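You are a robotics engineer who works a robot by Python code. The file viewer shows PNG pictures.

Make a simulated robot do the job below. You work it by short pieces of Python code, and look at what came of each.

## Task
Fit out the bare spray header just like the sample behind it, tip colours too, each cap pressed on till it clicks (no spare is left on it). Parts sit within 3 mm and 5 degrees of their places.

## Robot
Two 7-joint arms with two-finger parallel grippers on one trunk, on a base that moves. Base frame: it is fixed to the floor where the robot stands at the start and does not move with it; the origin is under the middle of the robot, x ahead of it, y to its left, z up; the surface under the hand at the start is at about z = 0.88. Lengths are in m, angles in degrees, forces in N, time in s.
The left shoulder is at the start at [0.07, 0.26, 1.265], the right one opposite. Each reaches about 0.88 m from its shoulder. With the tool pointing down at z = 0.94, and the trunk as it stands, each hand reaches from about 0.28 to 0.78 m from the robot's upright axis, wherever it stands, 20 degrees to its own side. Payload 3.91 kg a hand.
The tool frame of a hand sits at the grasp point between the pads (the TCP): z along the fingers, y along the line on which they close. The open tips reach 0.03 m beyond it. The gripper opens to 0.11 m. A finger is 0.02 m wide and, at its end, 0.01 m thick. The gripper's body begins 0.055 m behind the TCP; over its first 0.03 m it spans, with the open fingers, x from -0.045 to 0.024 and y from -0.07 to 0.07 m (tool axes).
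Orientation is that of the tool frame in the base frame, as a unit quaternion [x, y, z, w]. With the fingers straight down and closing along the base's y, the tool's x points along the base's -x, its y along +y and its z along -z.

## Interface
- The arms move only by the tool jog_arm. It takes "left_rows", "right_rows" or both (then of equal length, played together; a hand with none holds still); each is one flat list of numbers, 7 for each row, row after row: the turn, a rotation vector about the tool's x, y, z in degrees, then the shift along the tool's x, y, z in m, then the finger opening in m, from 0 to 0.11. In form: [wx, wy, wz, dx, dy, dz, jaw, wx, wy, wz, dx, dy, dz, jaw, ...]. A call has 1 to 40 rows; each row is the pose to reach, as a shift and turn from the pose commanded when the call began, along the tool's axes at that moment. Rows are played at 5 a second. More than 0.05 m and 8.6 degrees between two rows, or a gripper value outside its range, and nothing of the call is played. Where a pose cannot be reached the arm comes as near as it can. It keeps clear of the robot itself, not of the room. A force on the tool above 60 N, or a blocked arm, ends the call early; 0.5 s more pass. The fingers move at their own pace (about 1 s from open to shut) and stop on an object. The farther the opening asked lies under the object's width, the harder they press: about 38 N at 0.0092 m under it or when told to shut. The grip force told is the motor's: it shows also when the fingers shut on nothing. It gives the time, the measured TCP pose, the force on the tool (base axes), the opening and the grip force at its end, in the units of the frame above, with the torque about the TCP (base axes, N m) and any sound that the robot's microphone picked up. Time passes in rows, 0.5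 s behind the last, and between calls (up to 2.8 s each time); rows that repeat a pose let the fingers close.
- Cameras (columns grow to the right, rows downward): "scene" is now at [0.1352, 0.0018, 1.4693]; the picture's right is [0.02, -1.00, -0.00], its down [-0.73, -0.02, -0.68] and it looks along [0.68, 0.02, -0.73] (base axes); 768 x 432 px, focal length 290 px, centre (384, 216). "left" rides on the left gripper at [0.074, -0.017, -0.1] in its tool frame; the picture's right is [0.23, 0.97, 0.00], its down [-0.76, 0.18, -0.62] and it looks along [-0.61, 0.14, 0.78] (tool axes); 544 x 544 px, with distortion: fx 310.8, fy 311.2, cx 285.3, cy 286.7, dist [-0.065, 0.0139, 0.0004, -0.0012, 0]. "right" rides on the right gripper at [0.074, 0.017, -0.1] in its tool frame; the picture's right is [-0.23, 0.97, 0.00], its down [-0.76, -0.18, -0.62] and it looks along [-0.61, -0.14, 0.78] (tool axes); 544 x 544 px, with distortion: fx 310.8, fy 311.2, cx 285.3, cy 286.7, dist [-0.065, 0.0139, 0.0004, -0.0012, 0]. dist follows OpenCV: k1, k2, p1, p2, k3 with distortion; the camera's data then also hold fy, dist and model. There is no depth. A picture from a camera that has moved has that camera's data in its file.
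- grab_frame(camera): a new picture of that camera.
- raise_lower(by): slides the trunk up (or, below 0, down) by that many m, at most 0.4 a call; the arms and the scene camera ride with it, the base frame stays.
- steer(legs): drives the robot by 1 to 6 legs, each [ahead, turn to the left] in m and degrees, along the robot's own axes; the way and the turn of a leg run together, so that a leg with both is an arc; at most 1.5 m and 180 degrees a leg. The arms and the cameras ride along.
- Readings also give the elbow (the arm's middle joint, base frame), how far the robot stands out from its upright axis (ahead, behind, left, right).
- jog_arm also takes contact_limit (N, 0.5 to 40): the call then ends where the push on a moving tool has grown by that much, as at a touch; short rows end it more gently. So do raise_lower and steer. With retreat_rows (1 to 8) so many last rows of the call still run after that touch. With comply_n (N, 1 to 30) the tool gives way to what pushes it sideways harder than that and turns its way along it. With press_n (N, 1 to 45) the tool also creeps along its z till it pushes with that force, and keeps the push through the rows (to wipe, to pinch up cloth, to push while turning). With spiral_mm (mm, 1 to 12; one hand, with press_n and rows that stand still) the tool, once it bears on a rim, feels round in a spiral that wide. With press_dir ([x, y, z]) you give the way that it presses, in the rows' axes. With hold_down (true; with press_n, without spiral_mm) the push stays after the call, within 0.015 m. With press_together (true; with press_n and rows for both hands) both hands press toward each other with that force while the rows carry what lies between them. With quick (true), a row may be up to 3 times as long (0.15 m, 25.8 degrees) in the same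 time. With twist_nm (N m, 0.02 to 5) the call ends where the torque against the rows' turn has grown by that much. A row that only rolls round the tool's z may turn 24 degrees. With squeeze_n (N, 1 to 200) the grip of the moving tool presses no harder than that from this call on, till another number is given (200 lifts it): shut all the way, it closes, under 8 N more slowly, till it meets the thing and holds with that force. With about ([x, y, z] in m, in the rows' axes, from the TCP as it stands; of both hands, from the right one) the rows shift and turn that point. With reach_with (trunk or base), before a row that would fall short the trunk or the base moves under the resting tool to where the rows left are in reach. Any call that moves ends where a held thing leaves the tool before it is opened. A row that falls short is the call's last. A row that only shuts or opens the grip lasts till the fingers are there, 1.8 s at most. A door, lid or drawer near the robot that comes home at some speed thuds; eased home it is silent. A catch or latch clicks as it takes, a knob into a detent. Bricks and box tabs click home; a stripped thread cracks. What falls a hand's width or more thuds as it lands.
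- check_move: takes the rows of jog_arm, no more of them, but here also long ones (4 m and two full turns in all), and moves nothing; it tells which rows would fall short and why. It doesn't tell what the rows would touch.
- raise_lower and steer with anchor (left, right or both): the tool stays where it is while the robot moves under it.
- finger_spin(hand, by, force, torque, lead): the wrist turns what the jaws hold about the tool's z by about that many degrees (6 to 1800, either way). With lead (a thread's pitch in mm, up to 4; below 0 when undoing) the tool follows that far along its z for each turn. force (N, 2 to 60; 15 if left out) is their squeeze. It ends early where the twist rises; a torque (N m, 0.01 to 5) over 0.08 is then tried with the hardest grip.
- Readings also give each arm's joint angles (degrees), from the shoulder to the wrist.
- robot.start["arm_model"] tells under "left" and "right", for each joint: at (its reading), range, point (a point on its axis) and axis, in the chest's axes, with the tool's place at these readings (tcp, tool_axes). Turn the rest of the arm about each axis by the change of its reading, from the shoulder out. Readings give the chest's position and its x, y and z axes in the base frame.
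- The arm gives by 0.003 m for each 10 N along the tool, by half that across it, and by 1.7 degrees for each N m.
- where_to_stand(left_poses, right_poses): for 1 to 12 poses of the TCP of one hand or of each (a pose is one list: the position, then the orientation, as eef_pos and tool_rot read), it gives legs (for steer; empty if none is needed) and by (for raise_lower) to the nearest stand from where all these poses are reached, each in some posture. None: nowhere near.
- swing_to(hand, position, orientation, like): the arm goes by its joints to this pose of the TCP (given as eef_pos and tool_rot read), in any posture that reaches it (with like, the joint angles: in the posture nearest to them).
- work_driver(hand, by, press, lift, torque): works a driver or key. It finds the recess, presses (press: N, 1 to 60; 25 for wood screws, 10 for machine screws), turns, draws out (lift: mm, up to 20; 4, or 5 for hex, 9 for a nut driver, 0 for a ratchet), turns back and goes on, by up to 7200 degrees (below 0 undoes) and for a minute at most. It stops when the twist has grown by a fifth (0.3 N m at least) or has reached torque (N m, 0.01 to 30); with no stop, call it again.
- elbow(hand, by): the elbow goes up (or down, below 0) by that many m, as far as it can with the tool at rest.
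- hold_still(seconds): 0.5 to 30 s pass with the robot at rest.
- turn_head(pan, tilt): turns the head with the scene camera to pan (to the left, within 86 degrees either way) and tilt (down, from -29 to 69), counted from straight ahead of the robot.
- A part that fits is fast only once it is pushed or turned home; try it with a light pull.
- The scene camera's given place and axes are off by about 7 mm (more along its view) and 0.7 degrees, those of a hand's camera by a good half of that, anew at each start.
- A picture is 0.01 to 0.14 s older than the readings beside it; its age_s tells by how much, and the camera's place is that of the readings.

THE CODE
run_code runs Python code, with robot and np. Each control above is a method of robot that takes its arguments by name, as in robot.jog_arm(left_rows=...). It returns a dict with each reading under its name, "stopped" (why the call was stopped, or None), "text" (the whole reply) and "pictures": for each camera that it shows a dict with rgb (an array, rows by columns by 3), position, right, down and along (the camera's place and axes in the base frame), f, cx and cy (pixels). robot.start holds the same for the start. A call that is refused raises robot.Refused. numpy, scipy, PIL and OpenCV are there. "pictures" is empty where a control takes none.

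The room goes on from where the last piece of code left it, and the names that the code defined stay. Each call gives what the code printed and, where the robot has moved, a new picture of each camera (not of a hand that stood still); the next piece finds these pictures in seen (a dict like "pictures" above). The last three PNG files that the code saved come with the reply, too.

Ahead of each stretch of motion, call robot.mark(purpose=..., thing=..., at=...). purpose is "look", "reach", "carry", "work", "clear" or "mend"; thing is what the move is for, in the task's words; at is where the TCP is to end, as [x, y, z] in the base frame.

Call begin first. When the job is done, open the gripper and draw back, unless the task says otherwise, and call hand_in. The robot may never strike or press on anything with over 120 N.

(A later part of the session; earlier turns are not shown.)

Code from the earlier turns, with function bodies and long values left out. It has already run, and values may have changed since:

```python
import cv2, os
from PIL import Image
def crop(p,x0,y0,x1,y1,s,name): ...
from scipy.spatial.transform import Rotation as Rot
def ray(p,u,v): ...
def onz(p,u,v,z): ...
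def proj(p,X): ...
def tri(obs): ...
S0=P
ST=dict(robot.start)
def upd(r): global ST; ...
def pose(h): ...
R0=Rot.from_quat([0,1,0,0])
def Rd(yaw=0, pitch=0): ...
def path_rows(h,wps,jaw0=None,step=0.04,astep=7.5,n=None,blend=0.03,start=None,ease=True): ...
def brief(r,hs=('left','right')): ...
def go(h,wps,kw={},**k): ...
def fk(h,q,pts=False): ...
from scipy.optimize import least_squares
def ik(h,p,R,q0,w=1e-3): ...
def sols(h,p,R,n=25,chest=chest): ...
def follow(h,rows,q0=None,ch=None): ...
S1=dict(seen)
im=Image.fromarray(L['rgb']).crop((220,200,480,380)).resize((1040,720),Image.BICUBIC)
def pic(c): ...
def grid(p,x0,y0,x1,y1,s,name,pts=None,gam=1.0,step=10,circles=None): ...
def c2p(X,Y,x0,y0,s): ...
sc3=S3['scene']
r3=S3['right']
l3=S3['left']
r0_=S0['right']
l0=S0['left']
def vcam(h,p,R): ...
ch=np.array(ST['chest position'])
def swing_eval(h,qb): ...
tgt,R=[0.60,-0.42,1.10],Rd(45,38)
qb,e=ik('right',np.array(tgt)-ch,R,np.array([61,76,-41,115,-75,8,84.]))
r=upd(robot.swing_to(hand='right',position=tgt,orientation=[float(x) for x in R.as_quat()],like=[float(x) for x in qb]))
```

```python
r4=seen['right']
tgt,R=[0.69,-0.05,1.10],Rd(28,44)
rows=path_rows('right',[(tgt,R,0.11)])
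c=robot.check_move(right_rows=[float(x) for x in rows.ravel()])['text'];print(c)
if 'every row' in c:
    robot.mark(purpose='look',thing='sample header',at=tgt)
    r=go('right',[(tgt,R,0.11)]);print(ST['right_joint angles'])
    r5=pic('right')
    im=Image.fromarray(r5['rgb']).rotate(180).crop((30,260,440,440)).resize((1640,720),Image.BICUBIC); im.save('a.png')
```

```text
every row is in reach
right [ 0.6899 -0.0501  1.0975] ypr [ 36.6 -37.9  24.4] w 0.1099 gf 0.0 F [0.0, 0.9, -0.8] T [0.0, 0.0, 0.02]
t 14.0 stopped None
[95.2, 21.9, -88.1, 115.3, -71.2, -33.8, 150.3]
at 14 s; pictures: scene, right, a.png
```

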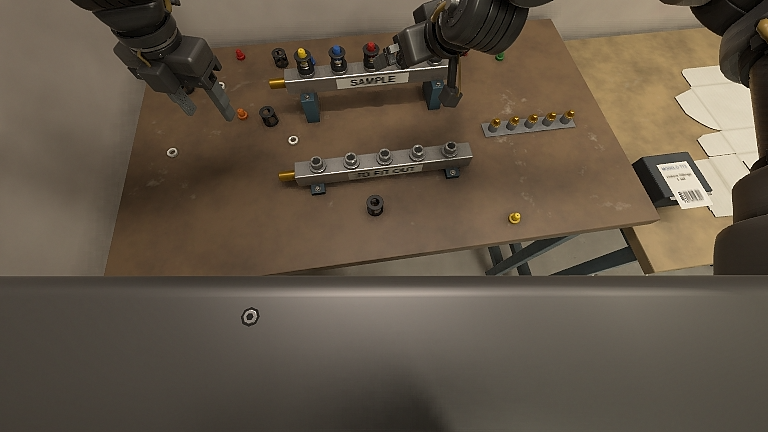

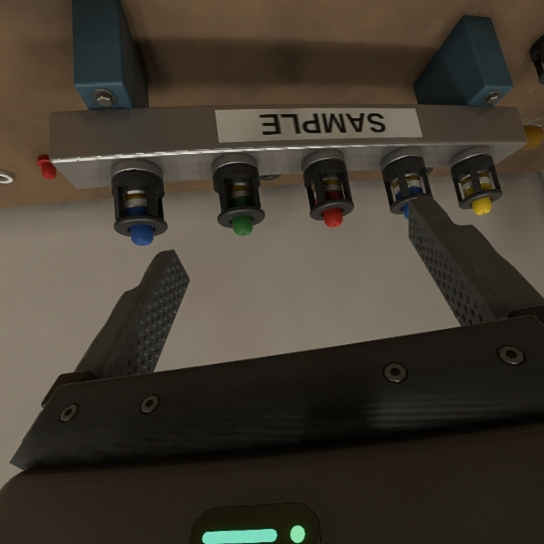

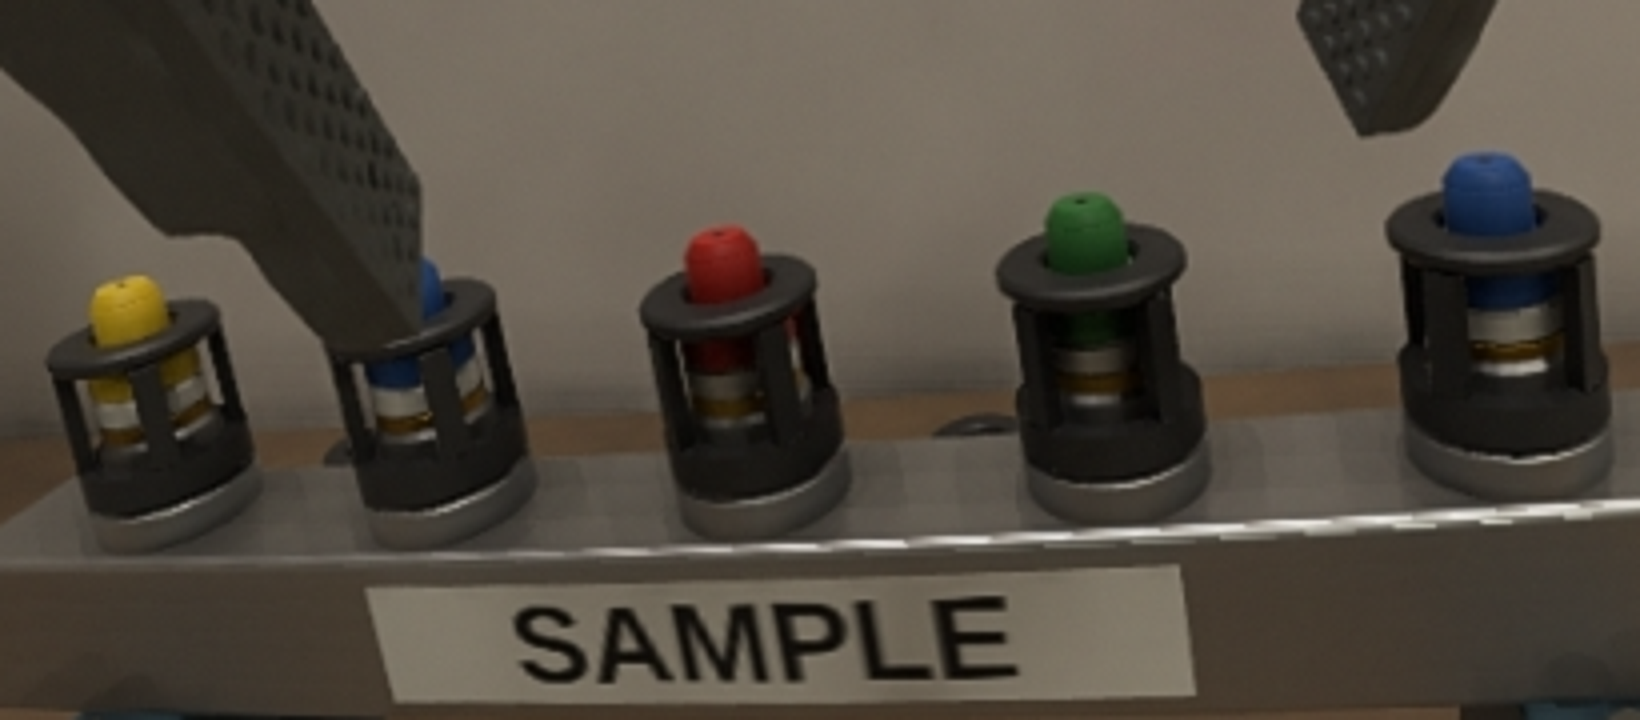

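```python
r5=seen['right']
def chk(h,wps,**k):
    rows=path_rows(h,wps,**k)
    c=robot.check_move(**{h+'_rows':[float(x) for x in rows.ravel()]})['text']
    if 'every row' not in c: print('CHECK',c); return False
    return True
def brief(r,hs=('left','right')):
    for h in hs:
        p,q=pose(h)
        e=(q*R0.inv()).as_euler('ZYX',degrees=True)
        print(h,p,'ypr',np.round(e,1),'w',ST[h+'_gripper_width'],'gf',ST[h+'_grasp_force'],'F',ST[h+'_wrist_force'],'T',ST[h+'_ft_torque'],'q',np.round(ST[h+'_joint angles']).astype(int))
    ex=[l for l in r['text'].split('\n') if not any(l.startswith(k) for k in ('t:','left_','right_','trunk','robot x','stands','chest','head','left joints','right joints'))]
    print('t',r.get('t'),'stopped',r.get('stopped'),ex)
wps=[([0.68,-0.19,1.07],Rd(70,15),0.05),([0.698,-0.262,1.0],Rd(98),0.03)]
if chk('right',wps):
    robot.mark(purpose='reach',thing='strainer',at=[0.698,-0.262,0.935])
    r=go('right',wps)
```

```text
right [ 0.6976 -0.2622  1.001 ] ypr [98.   0.2  0. ] w 0.0298 gf 0.0 F [0.0, -0.5, -0.1] T [0.0, -0.02, 0.01] q [ 104   28 -118   88  -70   13   51]
t 17.3 stopped None []
at 17 s; pictures: scene, right
```

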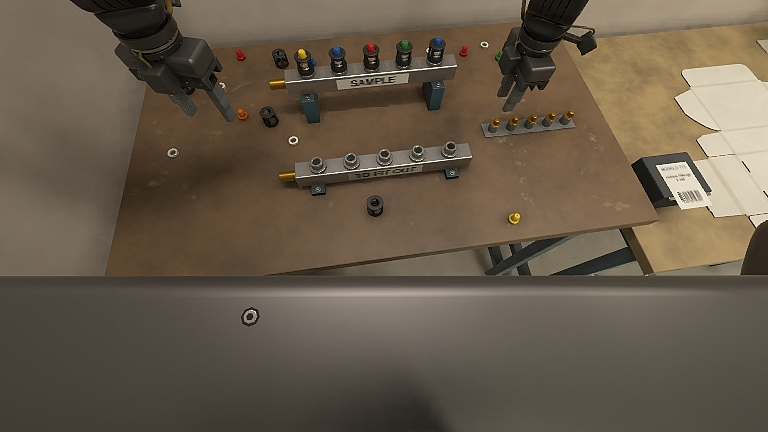

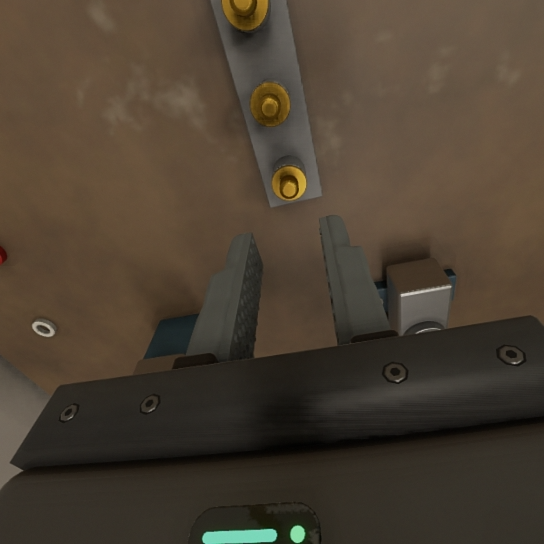

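```python
def snap(h):
    p=dict(pic(h)); 
    if h!='scene':
        p['tp'],p['tR']=pose(h); p['w']=ST[h+'_gripper_width']
    p['cam']=h
    return p
r6=snap('right')
tp,tR=pose('right');w=r6['w']
print(tR.inv().apply(r6['position']-tp), tR.inv().apply(np.array([r6['right'],r6['down'],r6['along']])))
tips=[tp+tR.apply([x,y*w/2,0.03]) for x in (-0.01,0.01) for y in (-1,1)]
grid(r6,215,150,365,290,7,'a.png',pts=tips,gam=0.7)
grid(r6,190,0,340,140,7,'b.png',gam=0.7)
grid(r4,100,40,360,170,6,'c.png',gam=0.7)
```

```text
[ 0.0718  0.0179 -0.1012] [[-0.2275  0.9738  0.0001]
 [-0.7631 -0.1782 -0.6212]
 [-0.6048 -0.1414  0.7837]]
at 17 s; pictures: a.png, b.png, c.png
```

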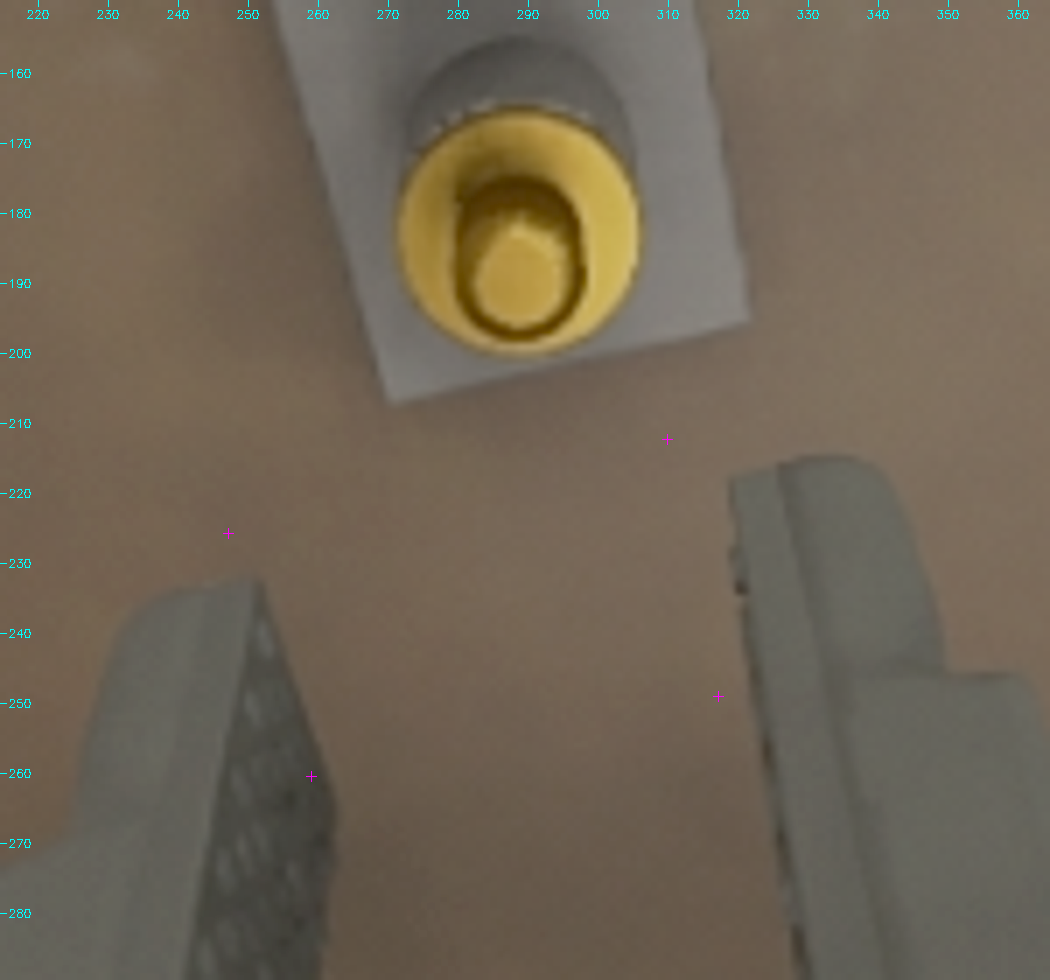

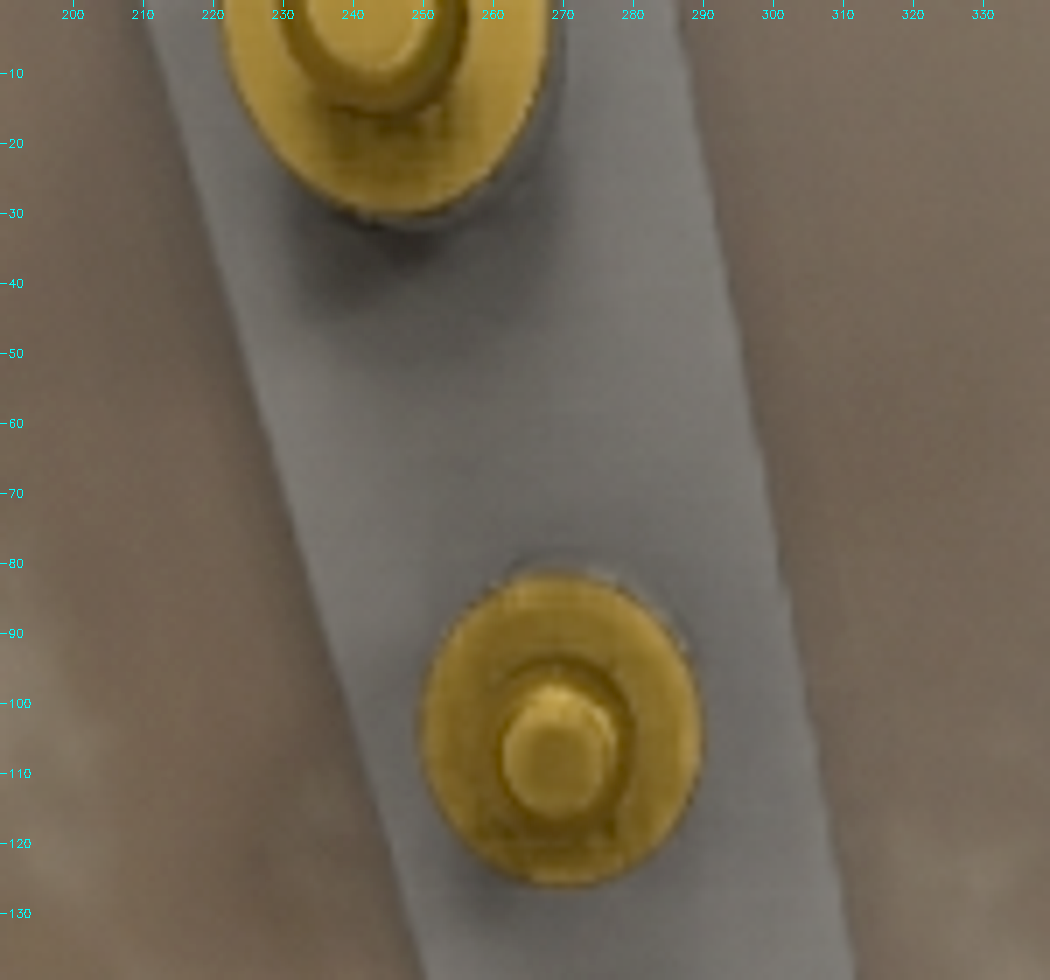

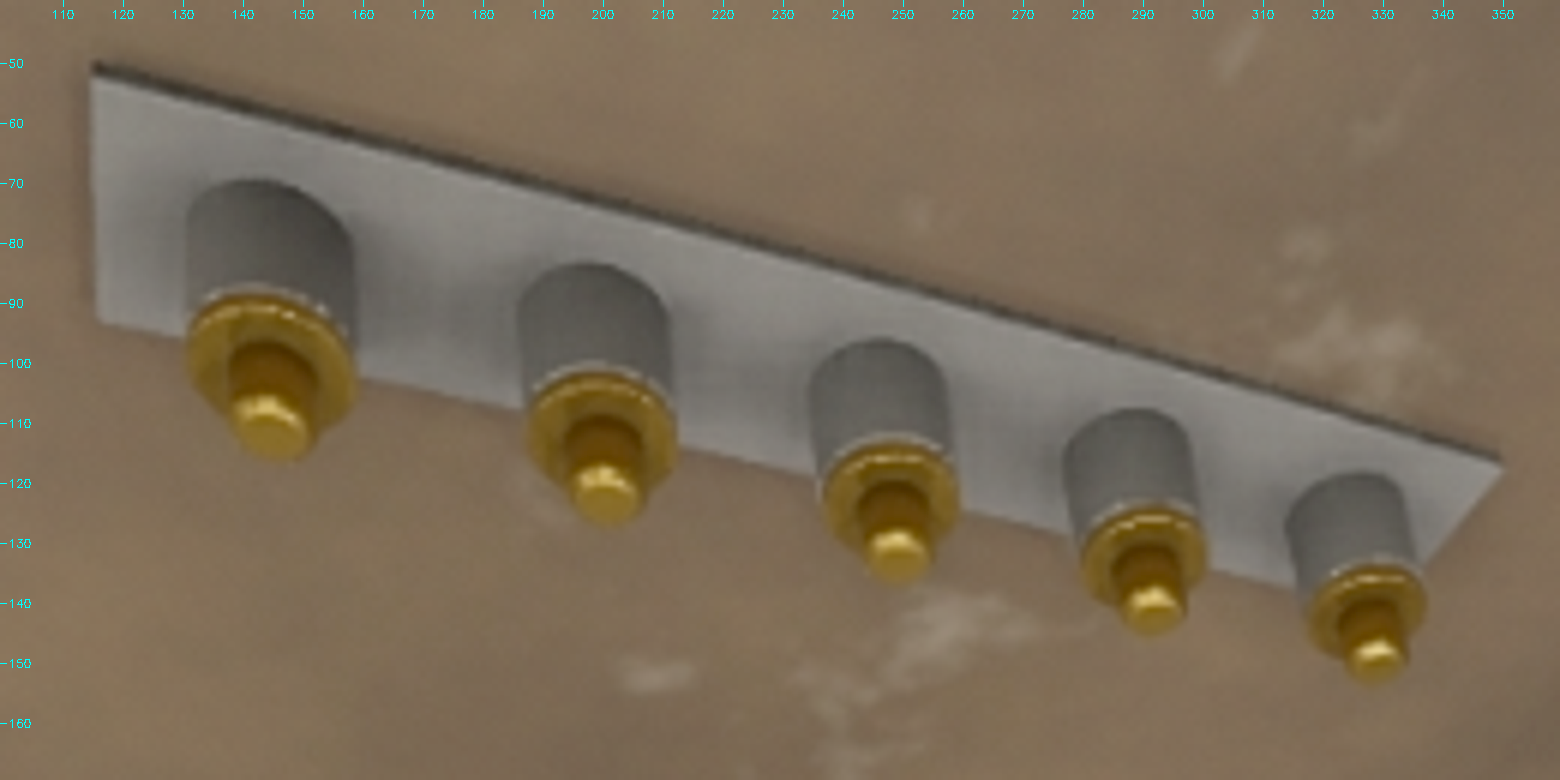

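```python
g=robot.grab_frame(camera='right');print(g['text'],g['taken'],g['pictures']['right']['position'],r6['position'],seen['right']['position'],np.abs(g['pictures']['right']['rgb'].astype(int)-r6['rgb']).mean())
def mosaic(items,name,s=8,hw=24,cols=4,gam=0.7):
    tiles=[]
    for it in items:
        p,u,v=it[:3];u=int(u);v=int(v)
        t=grid(p,u-hw,v-hw,u+hw,v+hw,s,None,gam=gam,pts=it[3] if len(it)>3 else None,circles=it[4] if len(it)>4 else None)
        tiles.append(t)
    while len(tiles)%cols: tiles.append(np.zeros_like(tiles[0]))
    Image.fromarray(np.vstack([np.hstack(tiles[i:i+cols]) for i in range(0,len(tiles),cols)])).save(name)
mosaic([(r5,175,265),(r5,418,215),(r4,486,90),(r4,480,152),(r4,372,227),(r4,209,233),(r4,287,237),(r6,44,327),(r6,423,285),(r3,350,334),(r3,422,314),(r5,105,98)],'a.png')
mosaic([(l3,210,210),(l3,360,245),(l0,152,200),(l0,405,255),(l3,405,46),(l3,62,80),(l0,321,322),(S1['left'],489,82),(l3,528,260),(l0,209,208),(r4,516,196),(r4,515,165)],'b.png')
```

```text
taken  [ 0.6899 -0.3355  1.1024] [ 0.6899 -0.3355  1.1024] [ 0.6899 -0.3355  1.1024] 0.938691699106113
at 17 s; pictures: a.png, b.png
```

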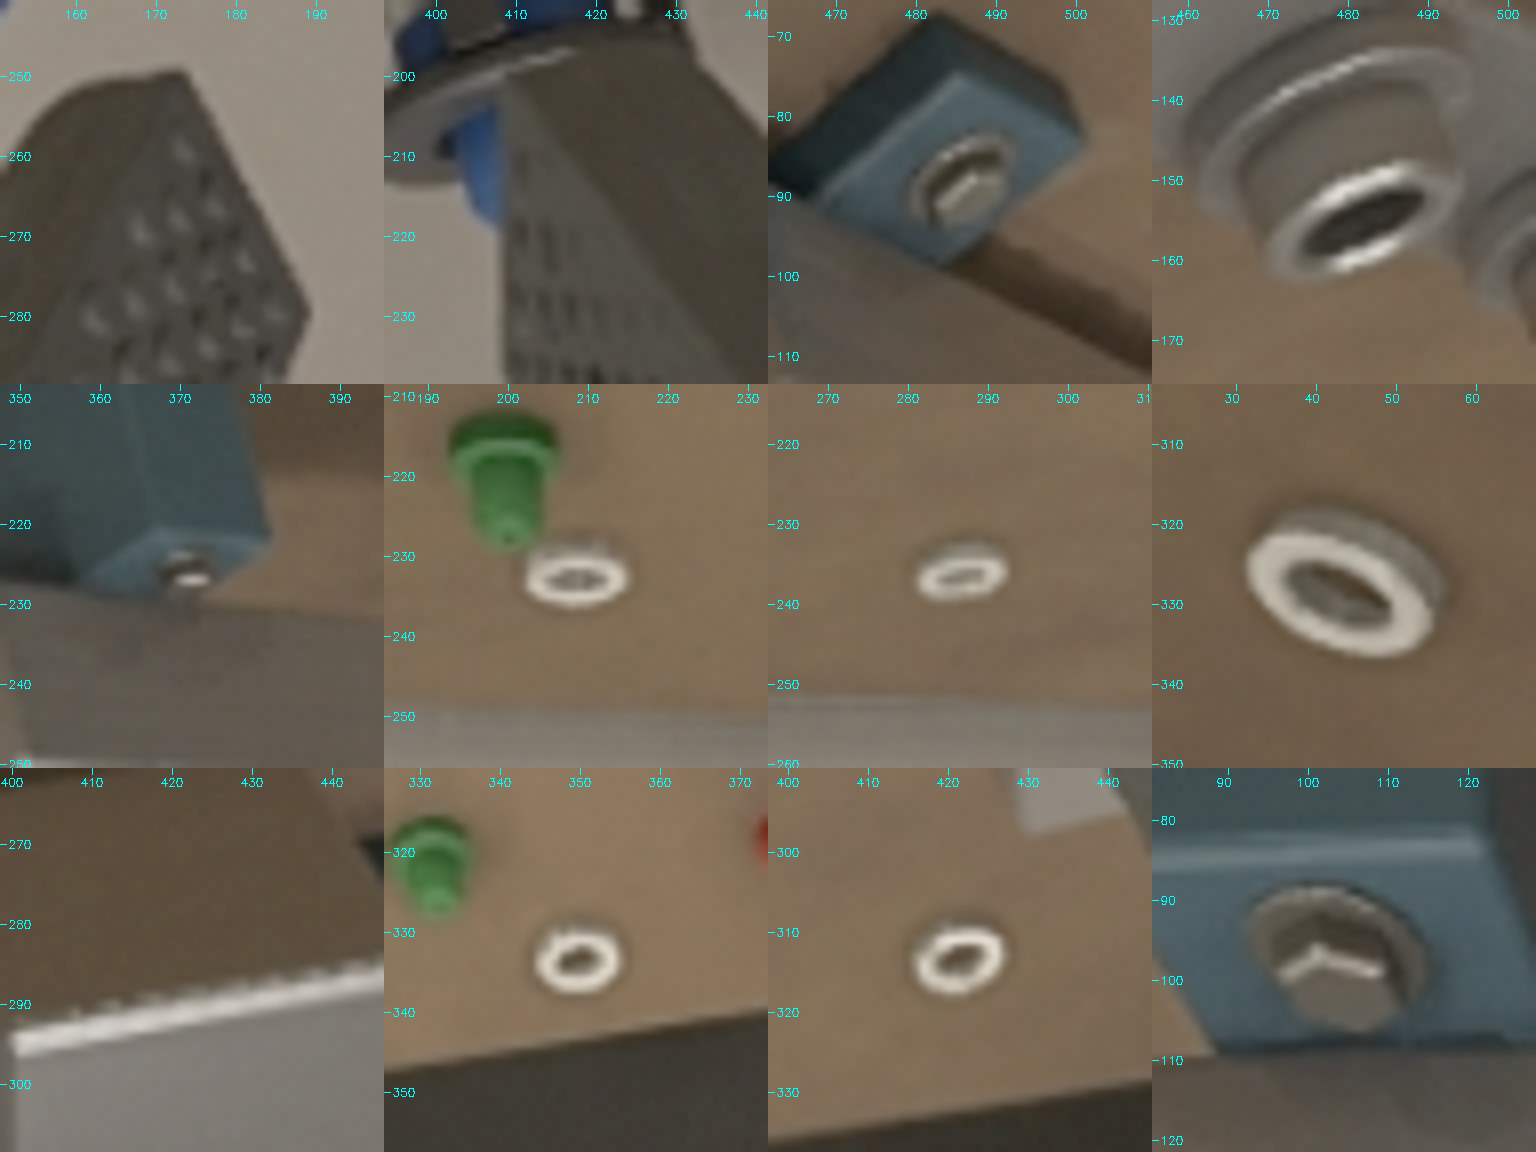

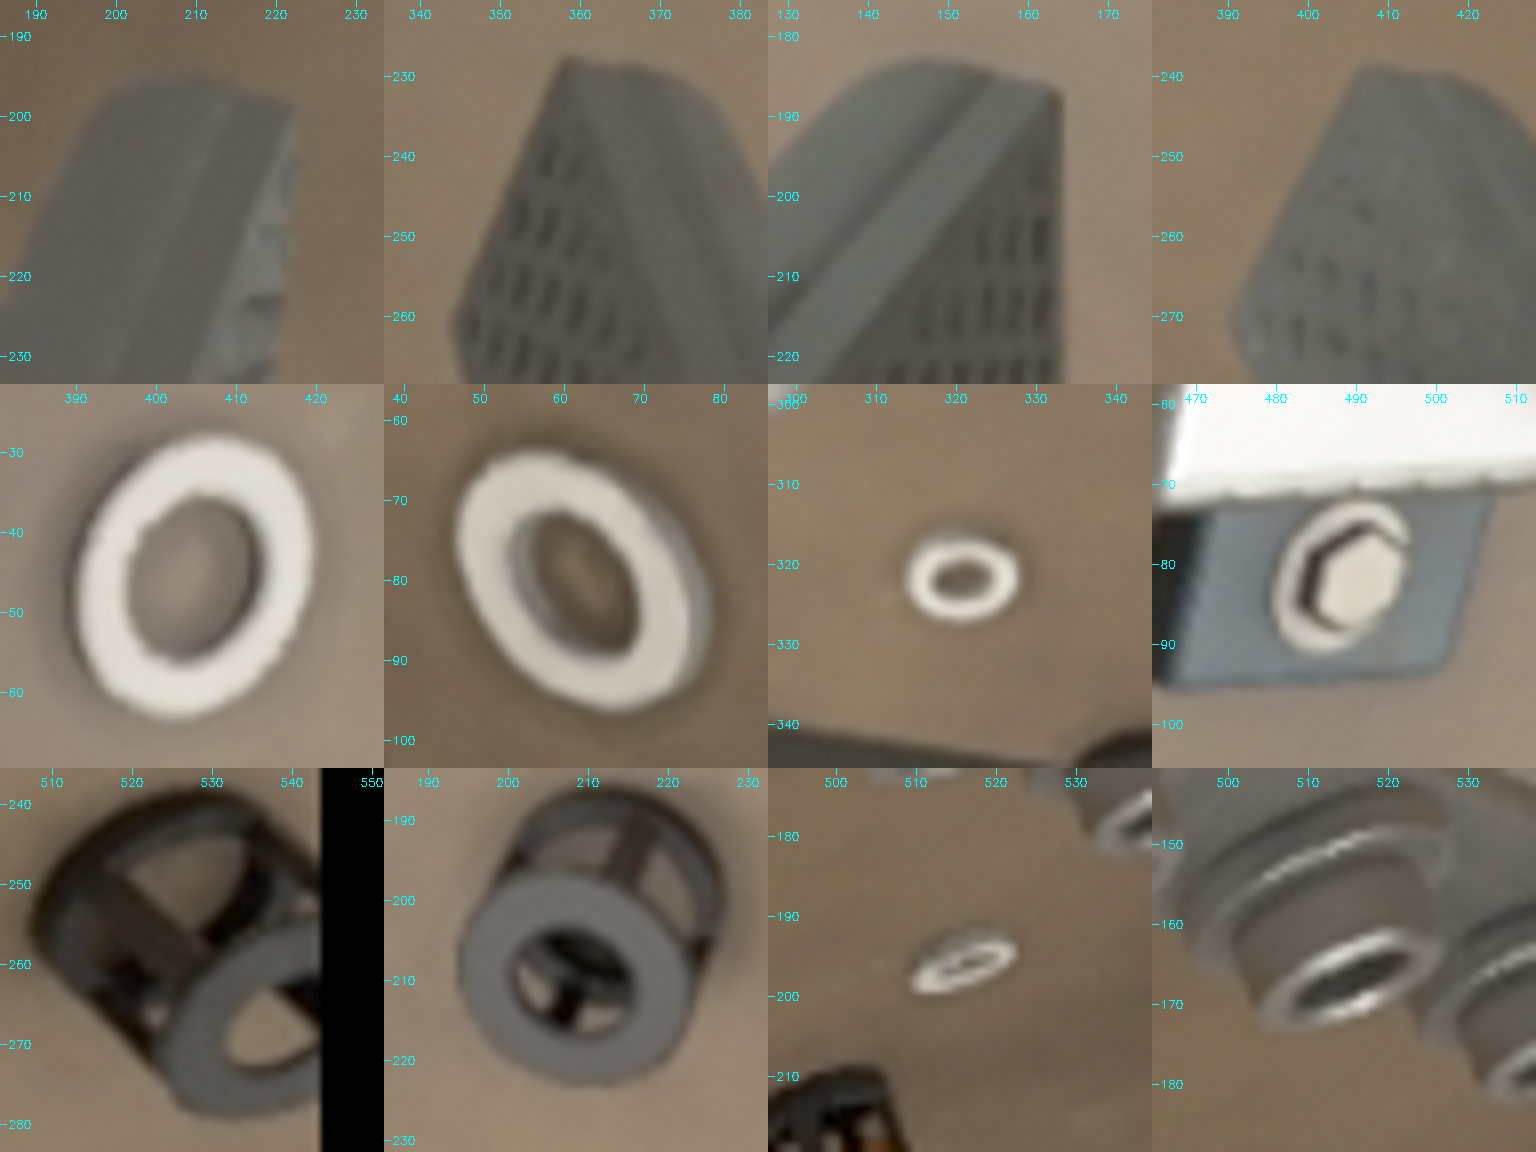

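```python
def orth(M):
    U,_,Vt=np.linalg.svd(M);return U@Vt
NOM={}
for h,s in (('right',1),('left',-1)):
    a=np.array([-0.6060,-0.1414*s,0.7828]);a/=np.linalg.norm(a);rr=np.array([-0.2272*s,0.9738,0]);rr-=a*(rr@a);rr/=np.linalg.norm(rr)
    NOM[h]=(np.array([0.074,0.0172*s,-0.1]),np.c_[rr,np.cross(a,rr),a])
def rv(v): return cv2.Rodrigues(np.array(v,float))[0]
MC={h:np.zeros(6) for h in ('left','right','scene')}
def camtool(h,mc=None):
    mc=MC[h] if mc is None else mc
    return NOM[h][0]+mc[:3], NOM[h][1]@rv(mc[3:])
def toolof(p):
    h=p['cam'];Rc=orth(np.c_[p['right'],p['down'],p['along']]);Rt=Rc@NOM[h][1].T;t=np.array(p['position'])-Rt@NOM[h][0]
    if 'tp' in p:
        t=(t+p['tp'])/2;Rt=orth(Rt+p['tR'].as_matrix())
    return t,Rt
def cc(p,mc=None,nz=None):
    h=p['cam'];mc=MC[h] if mc is None else mc
    nz=p.get('nz',np.zeros(6)) if nz is None else nz
    if h=='scene':
        Rc=orth(np.c_[p['right'],p['down'],p['along']]);t=p['position']+Rc@mc[:3]+nz[:3];Rc=rv(nz[3:])@Rc@rv(mc[3:])
    else:
        if '_t' not in p: p['_t']=toolof(p)
        tt,Rt=p['_t'];tt=tt+nz[:3];Rt=rv(nz[3:])@Rt;a,b=camtool(h,mc);t=tt+Rt@a;Rc=Rt@b
    d={k:p[k] for k in ('rgb','f','fy','cx','cy','dist') if k in p}
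    d['position']=t;d['right'],d['down'],d['along']=Rc.T
    return d
def ct(h,p=None,mc=None):
    a,b=camtool(h,mc);d={k:S0[h][k] for k in ('f','fy','cx','cy','dist')}
    if p is not None: d['rgb']=p['rgb']
    d['position']=a;d['right'],d['down'],d['along']=b.T;return d
PIC=dict(r0=r0_,r3=r3,r4=r4,r5=r5,r6=r6,l0=l0,l1=S1['left'],l3=l3,s0=S0['scene'],s1=S1['scene'],s3=sc3)
for k,p in PIC.items(): p['cam']={'r':'right','l':'left','s':'scene'}[k[0]]
for k,h in (('r0','right'),('l0','left')):
    PIC[k]['tp']=np.array(robot.start[h+'_eef_pos']);PIC[k]['tR']=Rot.from_quat(robot.start[h+'_tool_rot'])
PIC['l1']['tp']=np.array([0.47,0.2989,1.0789]);PIC['l1']['tR']=Rot.from_quat([0.996,-0.085,-0.001,0.002])
OBS=[]
def ob(k,n,u,v,s=0.4): OBS.append((k,n,u,v,s))
for n,u,v in [('bFR',487.1,90.1),('p5',482.0,155.1),('bS',371.25,227.1),('w3',208.6,232.9),('w5',286.75,236.6),('w4',515.9,196.25),('p4',515.5,166.75)]: ob('r4',n,u,v)
ob('r6','w5',42.9,328.9);ob('r3','w3',349.6,333.6);ob('r3','w5',421.4,313.5);ob('r5','bS',103.75,101.25,0.6)
ob('l3','w4',404.9,45.6);ob('l3','w1',61.1,80.25);ob('l0','w4',320.9,321.9);ob('l1','bFL',490.4,82.25);ob('l0','cA',208.5,210.0)
for n,a in dict(p5=(361,447),p4=(765,303),bFR=(178,238)).items(): ob('r3',n,*c2p(*a,390,80,7))
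for n,a in dict(p4=(1022,400),bFR=(741,339),A=(527,587),B=(545,654),C=(68,727),s1=(498,674),s2=(398,703),s3=(304,734),s4=(211,759),s5=(122,786),ty=(391,127),bS=(842,797)).items(): ob('r0',n,*c2p(*a,230,110,4),0.6)
for n,a in dict(A=(979,112),B=(1021,258),C=(84,430),D=(160,556),s1=(922,280),s2=(728,350),s3=(539,414),s4=(359,475),s5=(184,536)).items(): ob('r3',n,*c2p(*a,215,180,7),0.5)
for n,a in dict(C=(90,78),D=(97,320),A=(1505,468),s1=(1375,662),s2=(1153,613),s3=(897,561),s4=(608,503),s5=(277,438)).items(): ob('r4',n,*c2p(*a,100,40,6),0.5)
for n,a in dict(A=(750,321),B=(389,405),s1=(520,281)).items(): ob('r6',n,*c2p(*a,215,150,7))
ob('r6','s2',*c2p(553,768,190,0,7))
ob('l3','p1',*c2p(695,553,370,120,6))
for n,a in dict(p1=(692,497),p2=(471,484),p3=(249,468),bFL=(726,326)).items(): ob('l0',n,*c2p(*a,120,170,4))
for n,a in dict(p1=(633,753),p2=(804,734),p3=(974,715),w4=(519,650),bFL=(640,891),cB=(385,508),cC=(440,213),to=(254,502),tr2=(245,205)).items(): ob('s3',n,*c2p(*a,190,10,5))
for n,a in dict(p4=(189,697),p5=(354,678),w3=(520,176),bFR=(360,809),A=(526,636),B=(503,570),C=(973,586),bS=(292,371),tr=(423,186),tg=(606,208)).items(): ob('s3',n,*c2p(*a,380,10,5))
for n,a in dict(p1=(598,640),p2=(777,624),p3=(954,607),w4=(481,555),bFL=(591,794),w2=(146,308),cB=(362,417),cC=(448,168),to=(230,411),tr2=(257,162)).items(): ob('s1',n,*c2p(*a,230,125,6))
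for n,a in dict(p4=(229,592),p5=(399,577),w3=(543,151),bFR=(416,722),A=(582,560),B=(553,496),C=(1045,517),bS=(324,305),tr=(447,157),tg=(626,180)).items(): ob('s1',n,*c2p(*a,380,125,6))
ob('s0','cA',*c2p(198,741,340,120,5));ob('s0','w1',*c2p(125,527,180,120,5));ob('s0','ty',*c2p(856,816,340,120,5));ob('s0','w3',*c2p(653,150,340,120,5));ob('s0','w2',*c2p(371,282,180,120,5));ob('s0','cD',*c2p(213,255,180,120,5));ob('s0','p5',*c2p(533,507,340,120,5))
FOB=[('right',0.1099,-1,1,173.5,249.1),('right',0.1099,-1,-1,189.4,279.5),('right',0.1099,1,1,408.25,199.9),
 ('right',0.0298,-1,1,*c2p(257,577,215,150,7)),('right',0.0298,-1,-1,*c2p(337,805,215,150,7)),('right',0.0298,1,1,*c2p(729,479,215,150,7)),
 ('left',0.06,-1,1,222.5,198.5),('left',0.06,1,1,358.1,227.6),('left',0.06,1,-1,343.75,261.5),('left',0.11,-1,1,164.25,186.75),('left',0.11,1,1,406.6,238.75),('left',0.11,1,-1,390.1,270.0)]
SAMEZ=[['p1','p2','p3','p4','p5'],['s1','s2','s3','s4','s5'],['w1','w2','w3','w4','w5'],['A','B','C','D'],['bFR','bFL'],['cA','cB','cC','cD'],['ty','to','tr','tr2','tg']]
PT={};FG=np.array([0.009,0.03,0.0])
def ba(verbose=True):
    global FG
    names=sorted({o[1] for o in OBS});pk=sorted({o[0] for o in OBS})
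    for n in names:
        if n not in PT:
            o=[x for x in OBS if x[1]==n][0];PT[n]=onz(cc(PIC[o[0]]),o[2],o[3],0.91)
    x0=np.r_[MC['left'],MC['right'],MC['scene'],FG,np.concatenate([PIC[k].get('nz',np.zeros(6)) for k in pk]),np.concatenate([PT[n] for n in names])]
    byp={k:[o for o in OBS if o[0]==k] for k in pk}
    def un(x):
        mc=dict(left=x[:6],right=x[6:12],scene=x[12:18]);fg=x[18:21];nz=dict(zip(pk,x[21:21+6*len(pk)].reshape(-1,6)));X=dict(zip(names,x[21+6*len(pk):].reshape(-1,3)));return mc,fg,nz,X
    def f(x,det=False):
        mc,fg,nz,X=un(x);res=[]
        for k in pk:
            p=PIC[k];c=cc(p,mc[p['cam']],nz[k]);O=byp[k]
            e=proj(c,[X[o[1]] for o in O])-np.array([o[2:4] for o in O])
            if det: print(k,'nz',np.round(nz[k][:3]*1e3,1),np.round(np.degrees(nz[k][3:]),2),{o[1]:np.round(a,1).tolist() for o,a in zip(O,e) if np.abs(a).max()>0.8})
            res.append((e/np.array([o[4] for o in O])[:,None]).ravel());res.append(nz[k]/np.r_[[0.0007]*3,[0.0015]*3])
        for h in ('left','right'):
            c=ct(h,None,mc[h]);O=[o for o in FOB if o[0]==h]
            e=proj(c,[[o[3]*fg[0],o[2]*(o[1]/2+fg[2]),fg[1]] for o in O])-np.array([o[4:6] for o in O])
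            if det: print(h,'fingers',np.round(e,1).tolist())
            res.append(e.ravel()/0.5);res.append(mc[h]/np.r_[[0.003]*3,[0.006]*3])
        res.append(mc['scene']/np.r_[[0.005]*3,[0.01]*3]);res.append((fg-[0.009,0.03,0])/[0.002,0.001,0.0007])
        for g_ in SAMEZ:
            z=np.array([X[n][2] for n in g_ if n in X]);res.append((z-z.mean())/0.0002)
        return np.concatenate(res)
    s=least_squares(f,x0,x_scale=0.001,loss='soft_l1',f_scale=2,max_nfev=25)
    mc,fg,nz,X=un(s.x);MC.update(mc);FG=fg;PT.update(X)
    for k in pk: PIC[k]['nz']=nz[k]
    if verbose:
        f(s.x,True);print('cost',s.cost,len(s.fun),'FG',FG)
        for h in MC: print(h,np.round(MC[h][:3]*1e3,2),np.round(np.degrees(MC[h][3:]),2))
        for n in names: print(n,PT[n],end='; ')
ba()
```

```text
l0 nz [1.6 0.9 1.5] [ 0.04 -0.17  0.09] {'w4': [0.1, 1.8]}
l1 nz [ 0.  -0.1  0.1] [-0.04  0.01 -0.02] {}
l3 nz [ 0.6 -2.  -0.2] [ 0.   -0.01  0.03] {'w4': [1.2, 0.7], 'p1': [-4.2, -5.0]}
r0 nz [-0.2  0.1  0.3] [ 0.02 -0.01  0.06] {'A': [-1.3, -0.3], 'B': [-0.9, -1.2], 's2': [0.7, 0.9], 'ty': [0.9, -0.8], 'bS': [-1.6, 1.5]}
r3 nz [-0.3 -0.2 -0.1] [ 0.01  0.3  -0.11] {'w5': [-3.8, -1.2], 'D': [-5.6, 0.4], 's2': [0.8, 0.6]}
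r4 nz [ 0.2  3.2 -4.2] [ 0.11 -0.16 -0.39] {'p5': [-2.2, -0.9], 'bS': [-17.9, -6.2], 'w3': [1.5, 2.9], 'w5': [-0.9, 0.8], 'w4': [0.4, 1.5], 'p4': [-2.4, -1.0], 'C': [0.9, 0.2], 'D': [-11.2, -2.5], 's2': [0.4, 1.3]}
r5 nz [-0.5 13.5 -0.9] [0.12 0.04 0.06] {'bS': [8.8, -0.7]}
r6 nz [-0.1  3.9 -0.2] [0.04 0.09 0.12] {'w5': [-3.3, -0.0], 'A': [1.8, 0.4], 'B': [2.2, 0.8]}
s0 nz [ 0.2 -0.4 -0.2] [-0.07  0.04 -0.1 ] {'p5': [-2.1, 0.2]}
s1 nz [-0.5  0.4 -0. ] [-0.06  0.01 -0.02] {'p4': [-1.8, 0.8], 'p5': [-1.3, 0.7], 'w3': [0.9, 0.4], 'bS': [-8.1, -0.7]}
s3 nz [0.3 0.7 0.2] [ 0.04 -0.03  0.01] {'p4': [-1.7, 0.3], 'p5': [-1.5, 0.2], 'w3': [1.0, 0.6], 'bS': [-10.0, -1.5]}
left fingers [[0.4, 0.1], [-0.5, 0.2], [-0.0, -0.7], [-0.2, -0.3], [0.1, 0.2], [-0.2, 0.2]]
right fingers [[-1.0, 0.7], [-0.9, 0.2], [-1.0, -0.9], [-0.1, 0.4], [-0.4, 0.1], [-0.9, -0.1]]
cost 652.0189467698505 347 FG [0.0094 0.0321 0.0009]
left [-5.47  0.    5.05] [-0.64  0.05 -0.01]
right [ 0.47 -2.    3.33] [-0.16  0.16  0.42]
scene [-4.84  1.13 -4.26] [-0.13  0.54  0.12]
A [ 0.6716 -0.2441  0.885 ]; B [ 0.7092 -0.2381  0.8852]; C [ 0.7014 -0.4674  0.8851]; D [ 0.7399 -0.4709  0.8853]; bFL [0.5275 0.1426 0.8956]; bFR [ 0.5693 -0.1515  0.8956]; bS [ 0.8065 -0.11    0.9222]; cA [0.489  0.0179 0.9092]; cB [0.7276 0.2775 0.9092]; cC [0.9285 0.2782 0.9091]; cD [0.8299 0.5068 0.9091]; p1 [0.5617 0.1394 0.9468]; p2 [0.5735 0.0685 0.9465]; p3 [ 0.5832 -0.0015  0.9465]; p4 [ 0.5901 -0.0664  0.9468]; p5 [ 0.5998 -0.1368  0.9469]; s1 [ 0.695  -0.2628  0.9158]; s2 [ 0.7025 -0.3074  0.9157]; s3 [ 0.7074 -0.3535  0.9158]; s4 [ 0.7134 -0.398   0.9158]; s5 [ 0.7195 -0.4425  0.9159]; tg [ 0.9329 -0.3151  0.9088]; to [0.7313 0.3406 0.9088]; tr [ 0.9505 -0.2192  0.9088]; tr2 [0.934  0.3834 0.9087]; ty [ 0.4584 -0.2721  0.9087]; w1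 [0.6249 0.4777 0.8922]; w2 [0.822  0.413  0.8923]; w3 [ 0.9793 -0.2842  0.8921]; w4 [0.66   0.213  0.8918]; w5 [ 0.9502 -0.1407  0.8922];
at 17 s; pictures: none, as the robot has not moved
```

```python
OBS=[o for o in OBS if not(o[0]=='r3' and o[1]=='D')]
for h in MC: MC[h]=np.zeros(6)
for p in PIC.values(): p['nz']=np.zeros(6)
FG=np.array([0.009,0.03,0.0])
PT={}
for n in {o[1] for o in OBS}:
    O=[o for o in OBS if o[1]==n]
    if n=='bS': PT[n]=tri([(cc(PIC[o[0]]),o[2],o[3]) for o in O])[0]
    else: PT[n]=onz(cc(PIC[O[0][0]]),O[0][2],O[0][3],{'p':0.95,'s':0.913,'w':0.885,'b':0.895,'c':0.915,'t':0.902}.get(n[0],0.882))
import inspect
_ls=least_squares
def least_squares(f,x0,**k):
    if k.get('loss')=='soft_l1': k=dict(method='lm',x_scale=0.001,max_nfev=4000)
    return _ls(f,x0,**k)
ba()
```

```text
l0 nz [ 0.5 -0.   0.6] [-0.02 -0.04  0.02] {}
l1 nz [-0.6  0.1 -0. ] [ 0.    0.03 -0.02] {}
l3 nz [ 0.6 -0.5  0.2] [-0.03 -0.03  0.01] {}
r0 nz [0.3 0.2 0.3] [ 0.01 -0.03  0.01] {'B': [-0.3, -0.9]}
r3 nz [-0.9  0.   0.3] [-0.02  0.02  0.07] {}
r4 nz [ 0.4  0.3 -1. ] [ 0.   -0.02 -0.05] {}
r5 nz [-0.6  0.2 -0.7] [ 0.02  0.04 -0.01] {}
r6 nz [ 0.3 -0.3  0.2] [ 0.01 -0.01 -0.01] {}
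s0 nz [0.  0.1 0. ] [ 0.02  0.01 -0.01] {}
s1 nz [-0.3  0.   0.1] [-0.02 -0.01  0.01] {}
s3 nz [ 0.2 -0.  -0.1] [-0.01  0.01  0.  ] {}
left fingers [[0.1, 0.1], [-0.2, 0.0], [0.2, -0.4], [0.1, -0.1], [0.1, -0.1], [-0.4, 0.4]]
right fingers [[0.1, -0.2], [0.2, -0.4], [-0.2, 0.1], [-0.1, 0.3], [-0.3, 0.5], [0.3, 0.1]]
cost 45.571291476244554 345 FG [0.0096 0.0293 0.0012]
left [-4.64  0.08  1.13] [-0.67 -0.06  0.06]
right [ 1.5  -0.38 -0.3 ] [-0.4  -0.39 -0.1 ]
scene [-4.29  0.49 -9.07] [-0.18  0.66 -0.23]
A [ 0.6744 -0.2471  0.8842]; B [ 0.7134 -0.2412  0.8842]; C [ 0.7072 -0.4743  0.8841]; D [ 0.7461 -0.4687  0.8842]; bFL [0.5269 0.1411 0.896 ]; bFR [ 0.5698 -0.1552  0.896 ]; bS [ 0.7672 -0.1273  0.9569]; cA [0.4832 0.0172 0.9185]; cB [0.7171 0.2727 0.9185]; cC [0.9148 0.2741 0.9185]; cD [0.8137 0.5001 0.9185]; p1 [0.5584 0.1359 0.9518]; p2 [0.5687 0.0665 0.9518]; p3 [ 0.5785 -0.0029  0.9518]; p4 [ 0.5879 -0.0725  0.9518]; p5 [ 0.598  -0.1416  0.9519]; s1 [ 0.697  -0.2666  0.9171]; s2 [ 0.7039 -0.3119  0.9171]; s3 [ 0.7109 -0.3577  0.9171]; s4 [ 0.7174 -0.4029  0.9171]; s5 [ 0.7242 -0.4483  0.9172]; tg [ 0.949  -0.3231  0.9013]; to [0.7366 0.3449 0.9013]; tr [ 0.9658 -0.2247  0.9013]; tr2 [0.9414 0.3889 0.9013]; ty [ 0.462  -0.277   0.9013]; w1 [0.6249 0.4852 0.8865]; w2 [0.8299 0.42   0.8865]; w3 [ 0.9941 -0.2876  0.8865]; w4 [0.661  0.2122 0.8865]; w5 [ 0.9667 -0.132   0.8865];
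at 17 s; pictures: none, as the robot has not moved
```

```python
from scipy.ndimage import map_coordinates, gaussian_filter
def chan(p,kind):
    a=p['rgb'].astype(float)
    return {'g':a.mean(2),'y':(a[...,0]+a[...,1])/2-a[...,2],'r':a[...,0]-a[...,1],'b':a[...,2]-a[...,0],'gr':a[...,1]-a[...,0],'B':a[...,2]}[kind] if isinstance(kind,str) else a@np.array(kind,float)
def onz_many(p,uv,z):
    uv=np.array(uv,float).reshape(-1,1,2)
    K=np.array([[p['f'],0,p['cx']],[0,p.get('fy',p['f']),p['cy']],[0,0,1]])
    xy=cv2.undistortPointsIter(uv,K,np.array(p.get('dist',np.zeros(5)),float),None,None,(3,50,1e-10))[:,0]
    d=np.array(p['along'])+xy[:,:1]*np.array(p['right'])+xy[:,1:]*np.array(p['down'])
    return p['position']+d*((z-p['position'][2])/d[:,2])[:,None]
def fitc(p,C,rad,kind='g',pol=1,sr=3.0,fixr=False,arc=None,it=3,mask=None):
    """level circle in picture p; pol=+1: inside brighter. arc=(centre deg, half width) in the frame's xy"""
    I=gaussian_filter(chan(p,kind),0.6);C=np.array(C,float)
    t=np.radians(np.arange(0,360,5.0))
    if arc is not None:
        arcs=arc if isinstance(arc,list) else [arc]
        t=t[np.any([np.abs((np.degrees(t)-a[0]+180)%360-180)<=a[1] for a in arcs],0)]
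    for k in range(it):
        D=np.c_[np.cos(t),np.sin(t),0*t];T=np.c_[-np.sin(t),np.cos(t),0*t]
        uv=proj(p,C+rad*D);tg=proj(p,C+rad*D+1e-4*T)-uv;n=np.c_[tg[:,1],-tg[:,0]];n/=np.linalg.norm(n,axis=1)[:,None]
        n*=np.sign(np.sum(n*(uv-proj(p,C)),1))[:,None]
        s=np.arange(-sr,sr+.01,0.1) if k==0 else np.arange(-1.5,1.51,0.1)
        def samp_(o):
            Q=uv[:,None,:]+(s+o)[None,:,None]*n[:,None,:];return map_coordinates(I,[Q[...,1],Q[...,0]],order=3,mode='nearest')
        G=pol*(samp_(-0.5)-samp_(0.5));j=G.argmax(1);g=G.max(1)
        ok=(j>0)&(j<len(s)-1)&(g>0.25*np.percentile(g,75))&(uv.min(1)>2)&(uv.max(1)<541)
        E=(uv+s[j][:,None]*n)[ok];X=onz_many(p,E,C[2])[:,:2]
        fr=lambda x:(np.linalg.norm(X-x[:2],axis=1)-(rad if fixr else x[2]))*1e3
        so=_ls(fr,np.r_[C[:2],rad],loss='cauchy',f_scale=0.2,x_scale=1e-3)
        C[:2]=so.x[:2]
        if not fixr: rad=so.x[2]
    return C,rad,round(float(np.median(np.abs(so.fun))),3),int(ok.sum())
c6=cc(r6);c4=cc(r4);c3=cc(r3);cl3=cc(l3);cl0=cc(l0);c5=cc(r5)
for z in (0.905,0.907,0.909):
    for n in ('s1','s2'):
        print(n,z,fitc(c6,[*PT[n][:2],z],0.0105,'y'))
print('washer',fitc(cl3,PT['w4'],0.011,'B'),fitc(cl3,PT['w4'],0.0065,'B',-1),fitc(cl3,PT['w1'],0.011,'B'),fitc(cl3,PT['w1'],0.0065,'B',-1))
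print('port',fitc(cl3,PT['p1'],0.0075,'g',-1),fitc(c3,PT['p5'],0.0075,'g',-1),fitc(c3,PT['p4'],0.0075,'g',-1))
print('cap',fitc(cl0,PT['cA'],0.017,'b',1),fitc(cl0,PT['cA'],0.009,'g',-1))
def cyl(C,prof,col=(0,255,0)): return [([C[0],C[1],z],r_,col) for z,r_ in prof]
pr=[(0.917,0.004),(0.907,0.0055),(0.907,0.0105),(0.8842,0.0112)]
mosaic([(c4,145,95,None,cyl(PT['s5'],pr)),(c6,289,180,None,cyl(PT['s1'],pr)),(cl3,480,205,None,cyl(PT['p1'],[(0.9518,0.0105),(0.935,0.0105),(0.935,0.017),(0.929,0.017)])),(c4,480,150,None,cyl(PT['p5'],[(0.9518,0.0105),(0.935,0.0105),(0.935,0.017),(0.929,0.017)]))],'a.png',s=10,hw=32,cols=2)
```

```text
s1 0.905 (array([ 0.6971, -0.2659,  0.905 ]), np.float64(0.01132556103515566), 0.12, 72)
s2 0.905 (array([ 0.7038, -0.3123,  0.905 ]), np.float64(0.011249691889364054), 0.041, 72)
s1 0.907 (array([ 0.6971, -0.2667,  0.907 ]), np.float64(0.01120865466460188), 0.113, 72)
s2 0.907 (array([ 0.7037, -0.3125,  0.907 ]), np.float64(0.011136061779327877), 0.04, 72)
s1 0.909 (array([ 0.697 , -0.2674,  0.909 ]), np.float64(0.011097763658213805), 0.12, 72)
s2 0.909 (array([ 0.7036, -0.3128,  0.909 ]), np.float64(0.011020948682398859), 0.039, 72)
washer (array([0.6607, 0.2122, 0.8865]), np.float64(0.011006918196944404), 0.067, 72) (array([0.6607, 0.2122, 0.8865]), np.float64(0.006722615672100599), 0.078, 72) (array([0.6247, 0.4851, 0.8865]), np.float64(0.011167019667381992), 0.079, 72) (array([0.6246, 0.4851, 0.8865]), np.float64(0.006630864360565001), 0.084, 72)
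port (array([0.558 , 0.1351, 0.9518]), np.float64(0.008701363187946004), 0.009, 72) (array([ 0.5987, -0.1408,  0.9519]), np.float64(0.008510857996376842), 0.108, 72) (array([ 0.5888, -0.0709,  0.9518]), np.float64(0.008689645548173794), 0.094, 67)
cap (array([0.4833, 0.0172, 0.9185]), np.float64(0.017259025363722487), 0.147, 63) (array([0.4845, 0.0168, 0.9185]), np.float64(0.009352290526128865), 0.125, 72)
at 17 s; pictures: a.png
```

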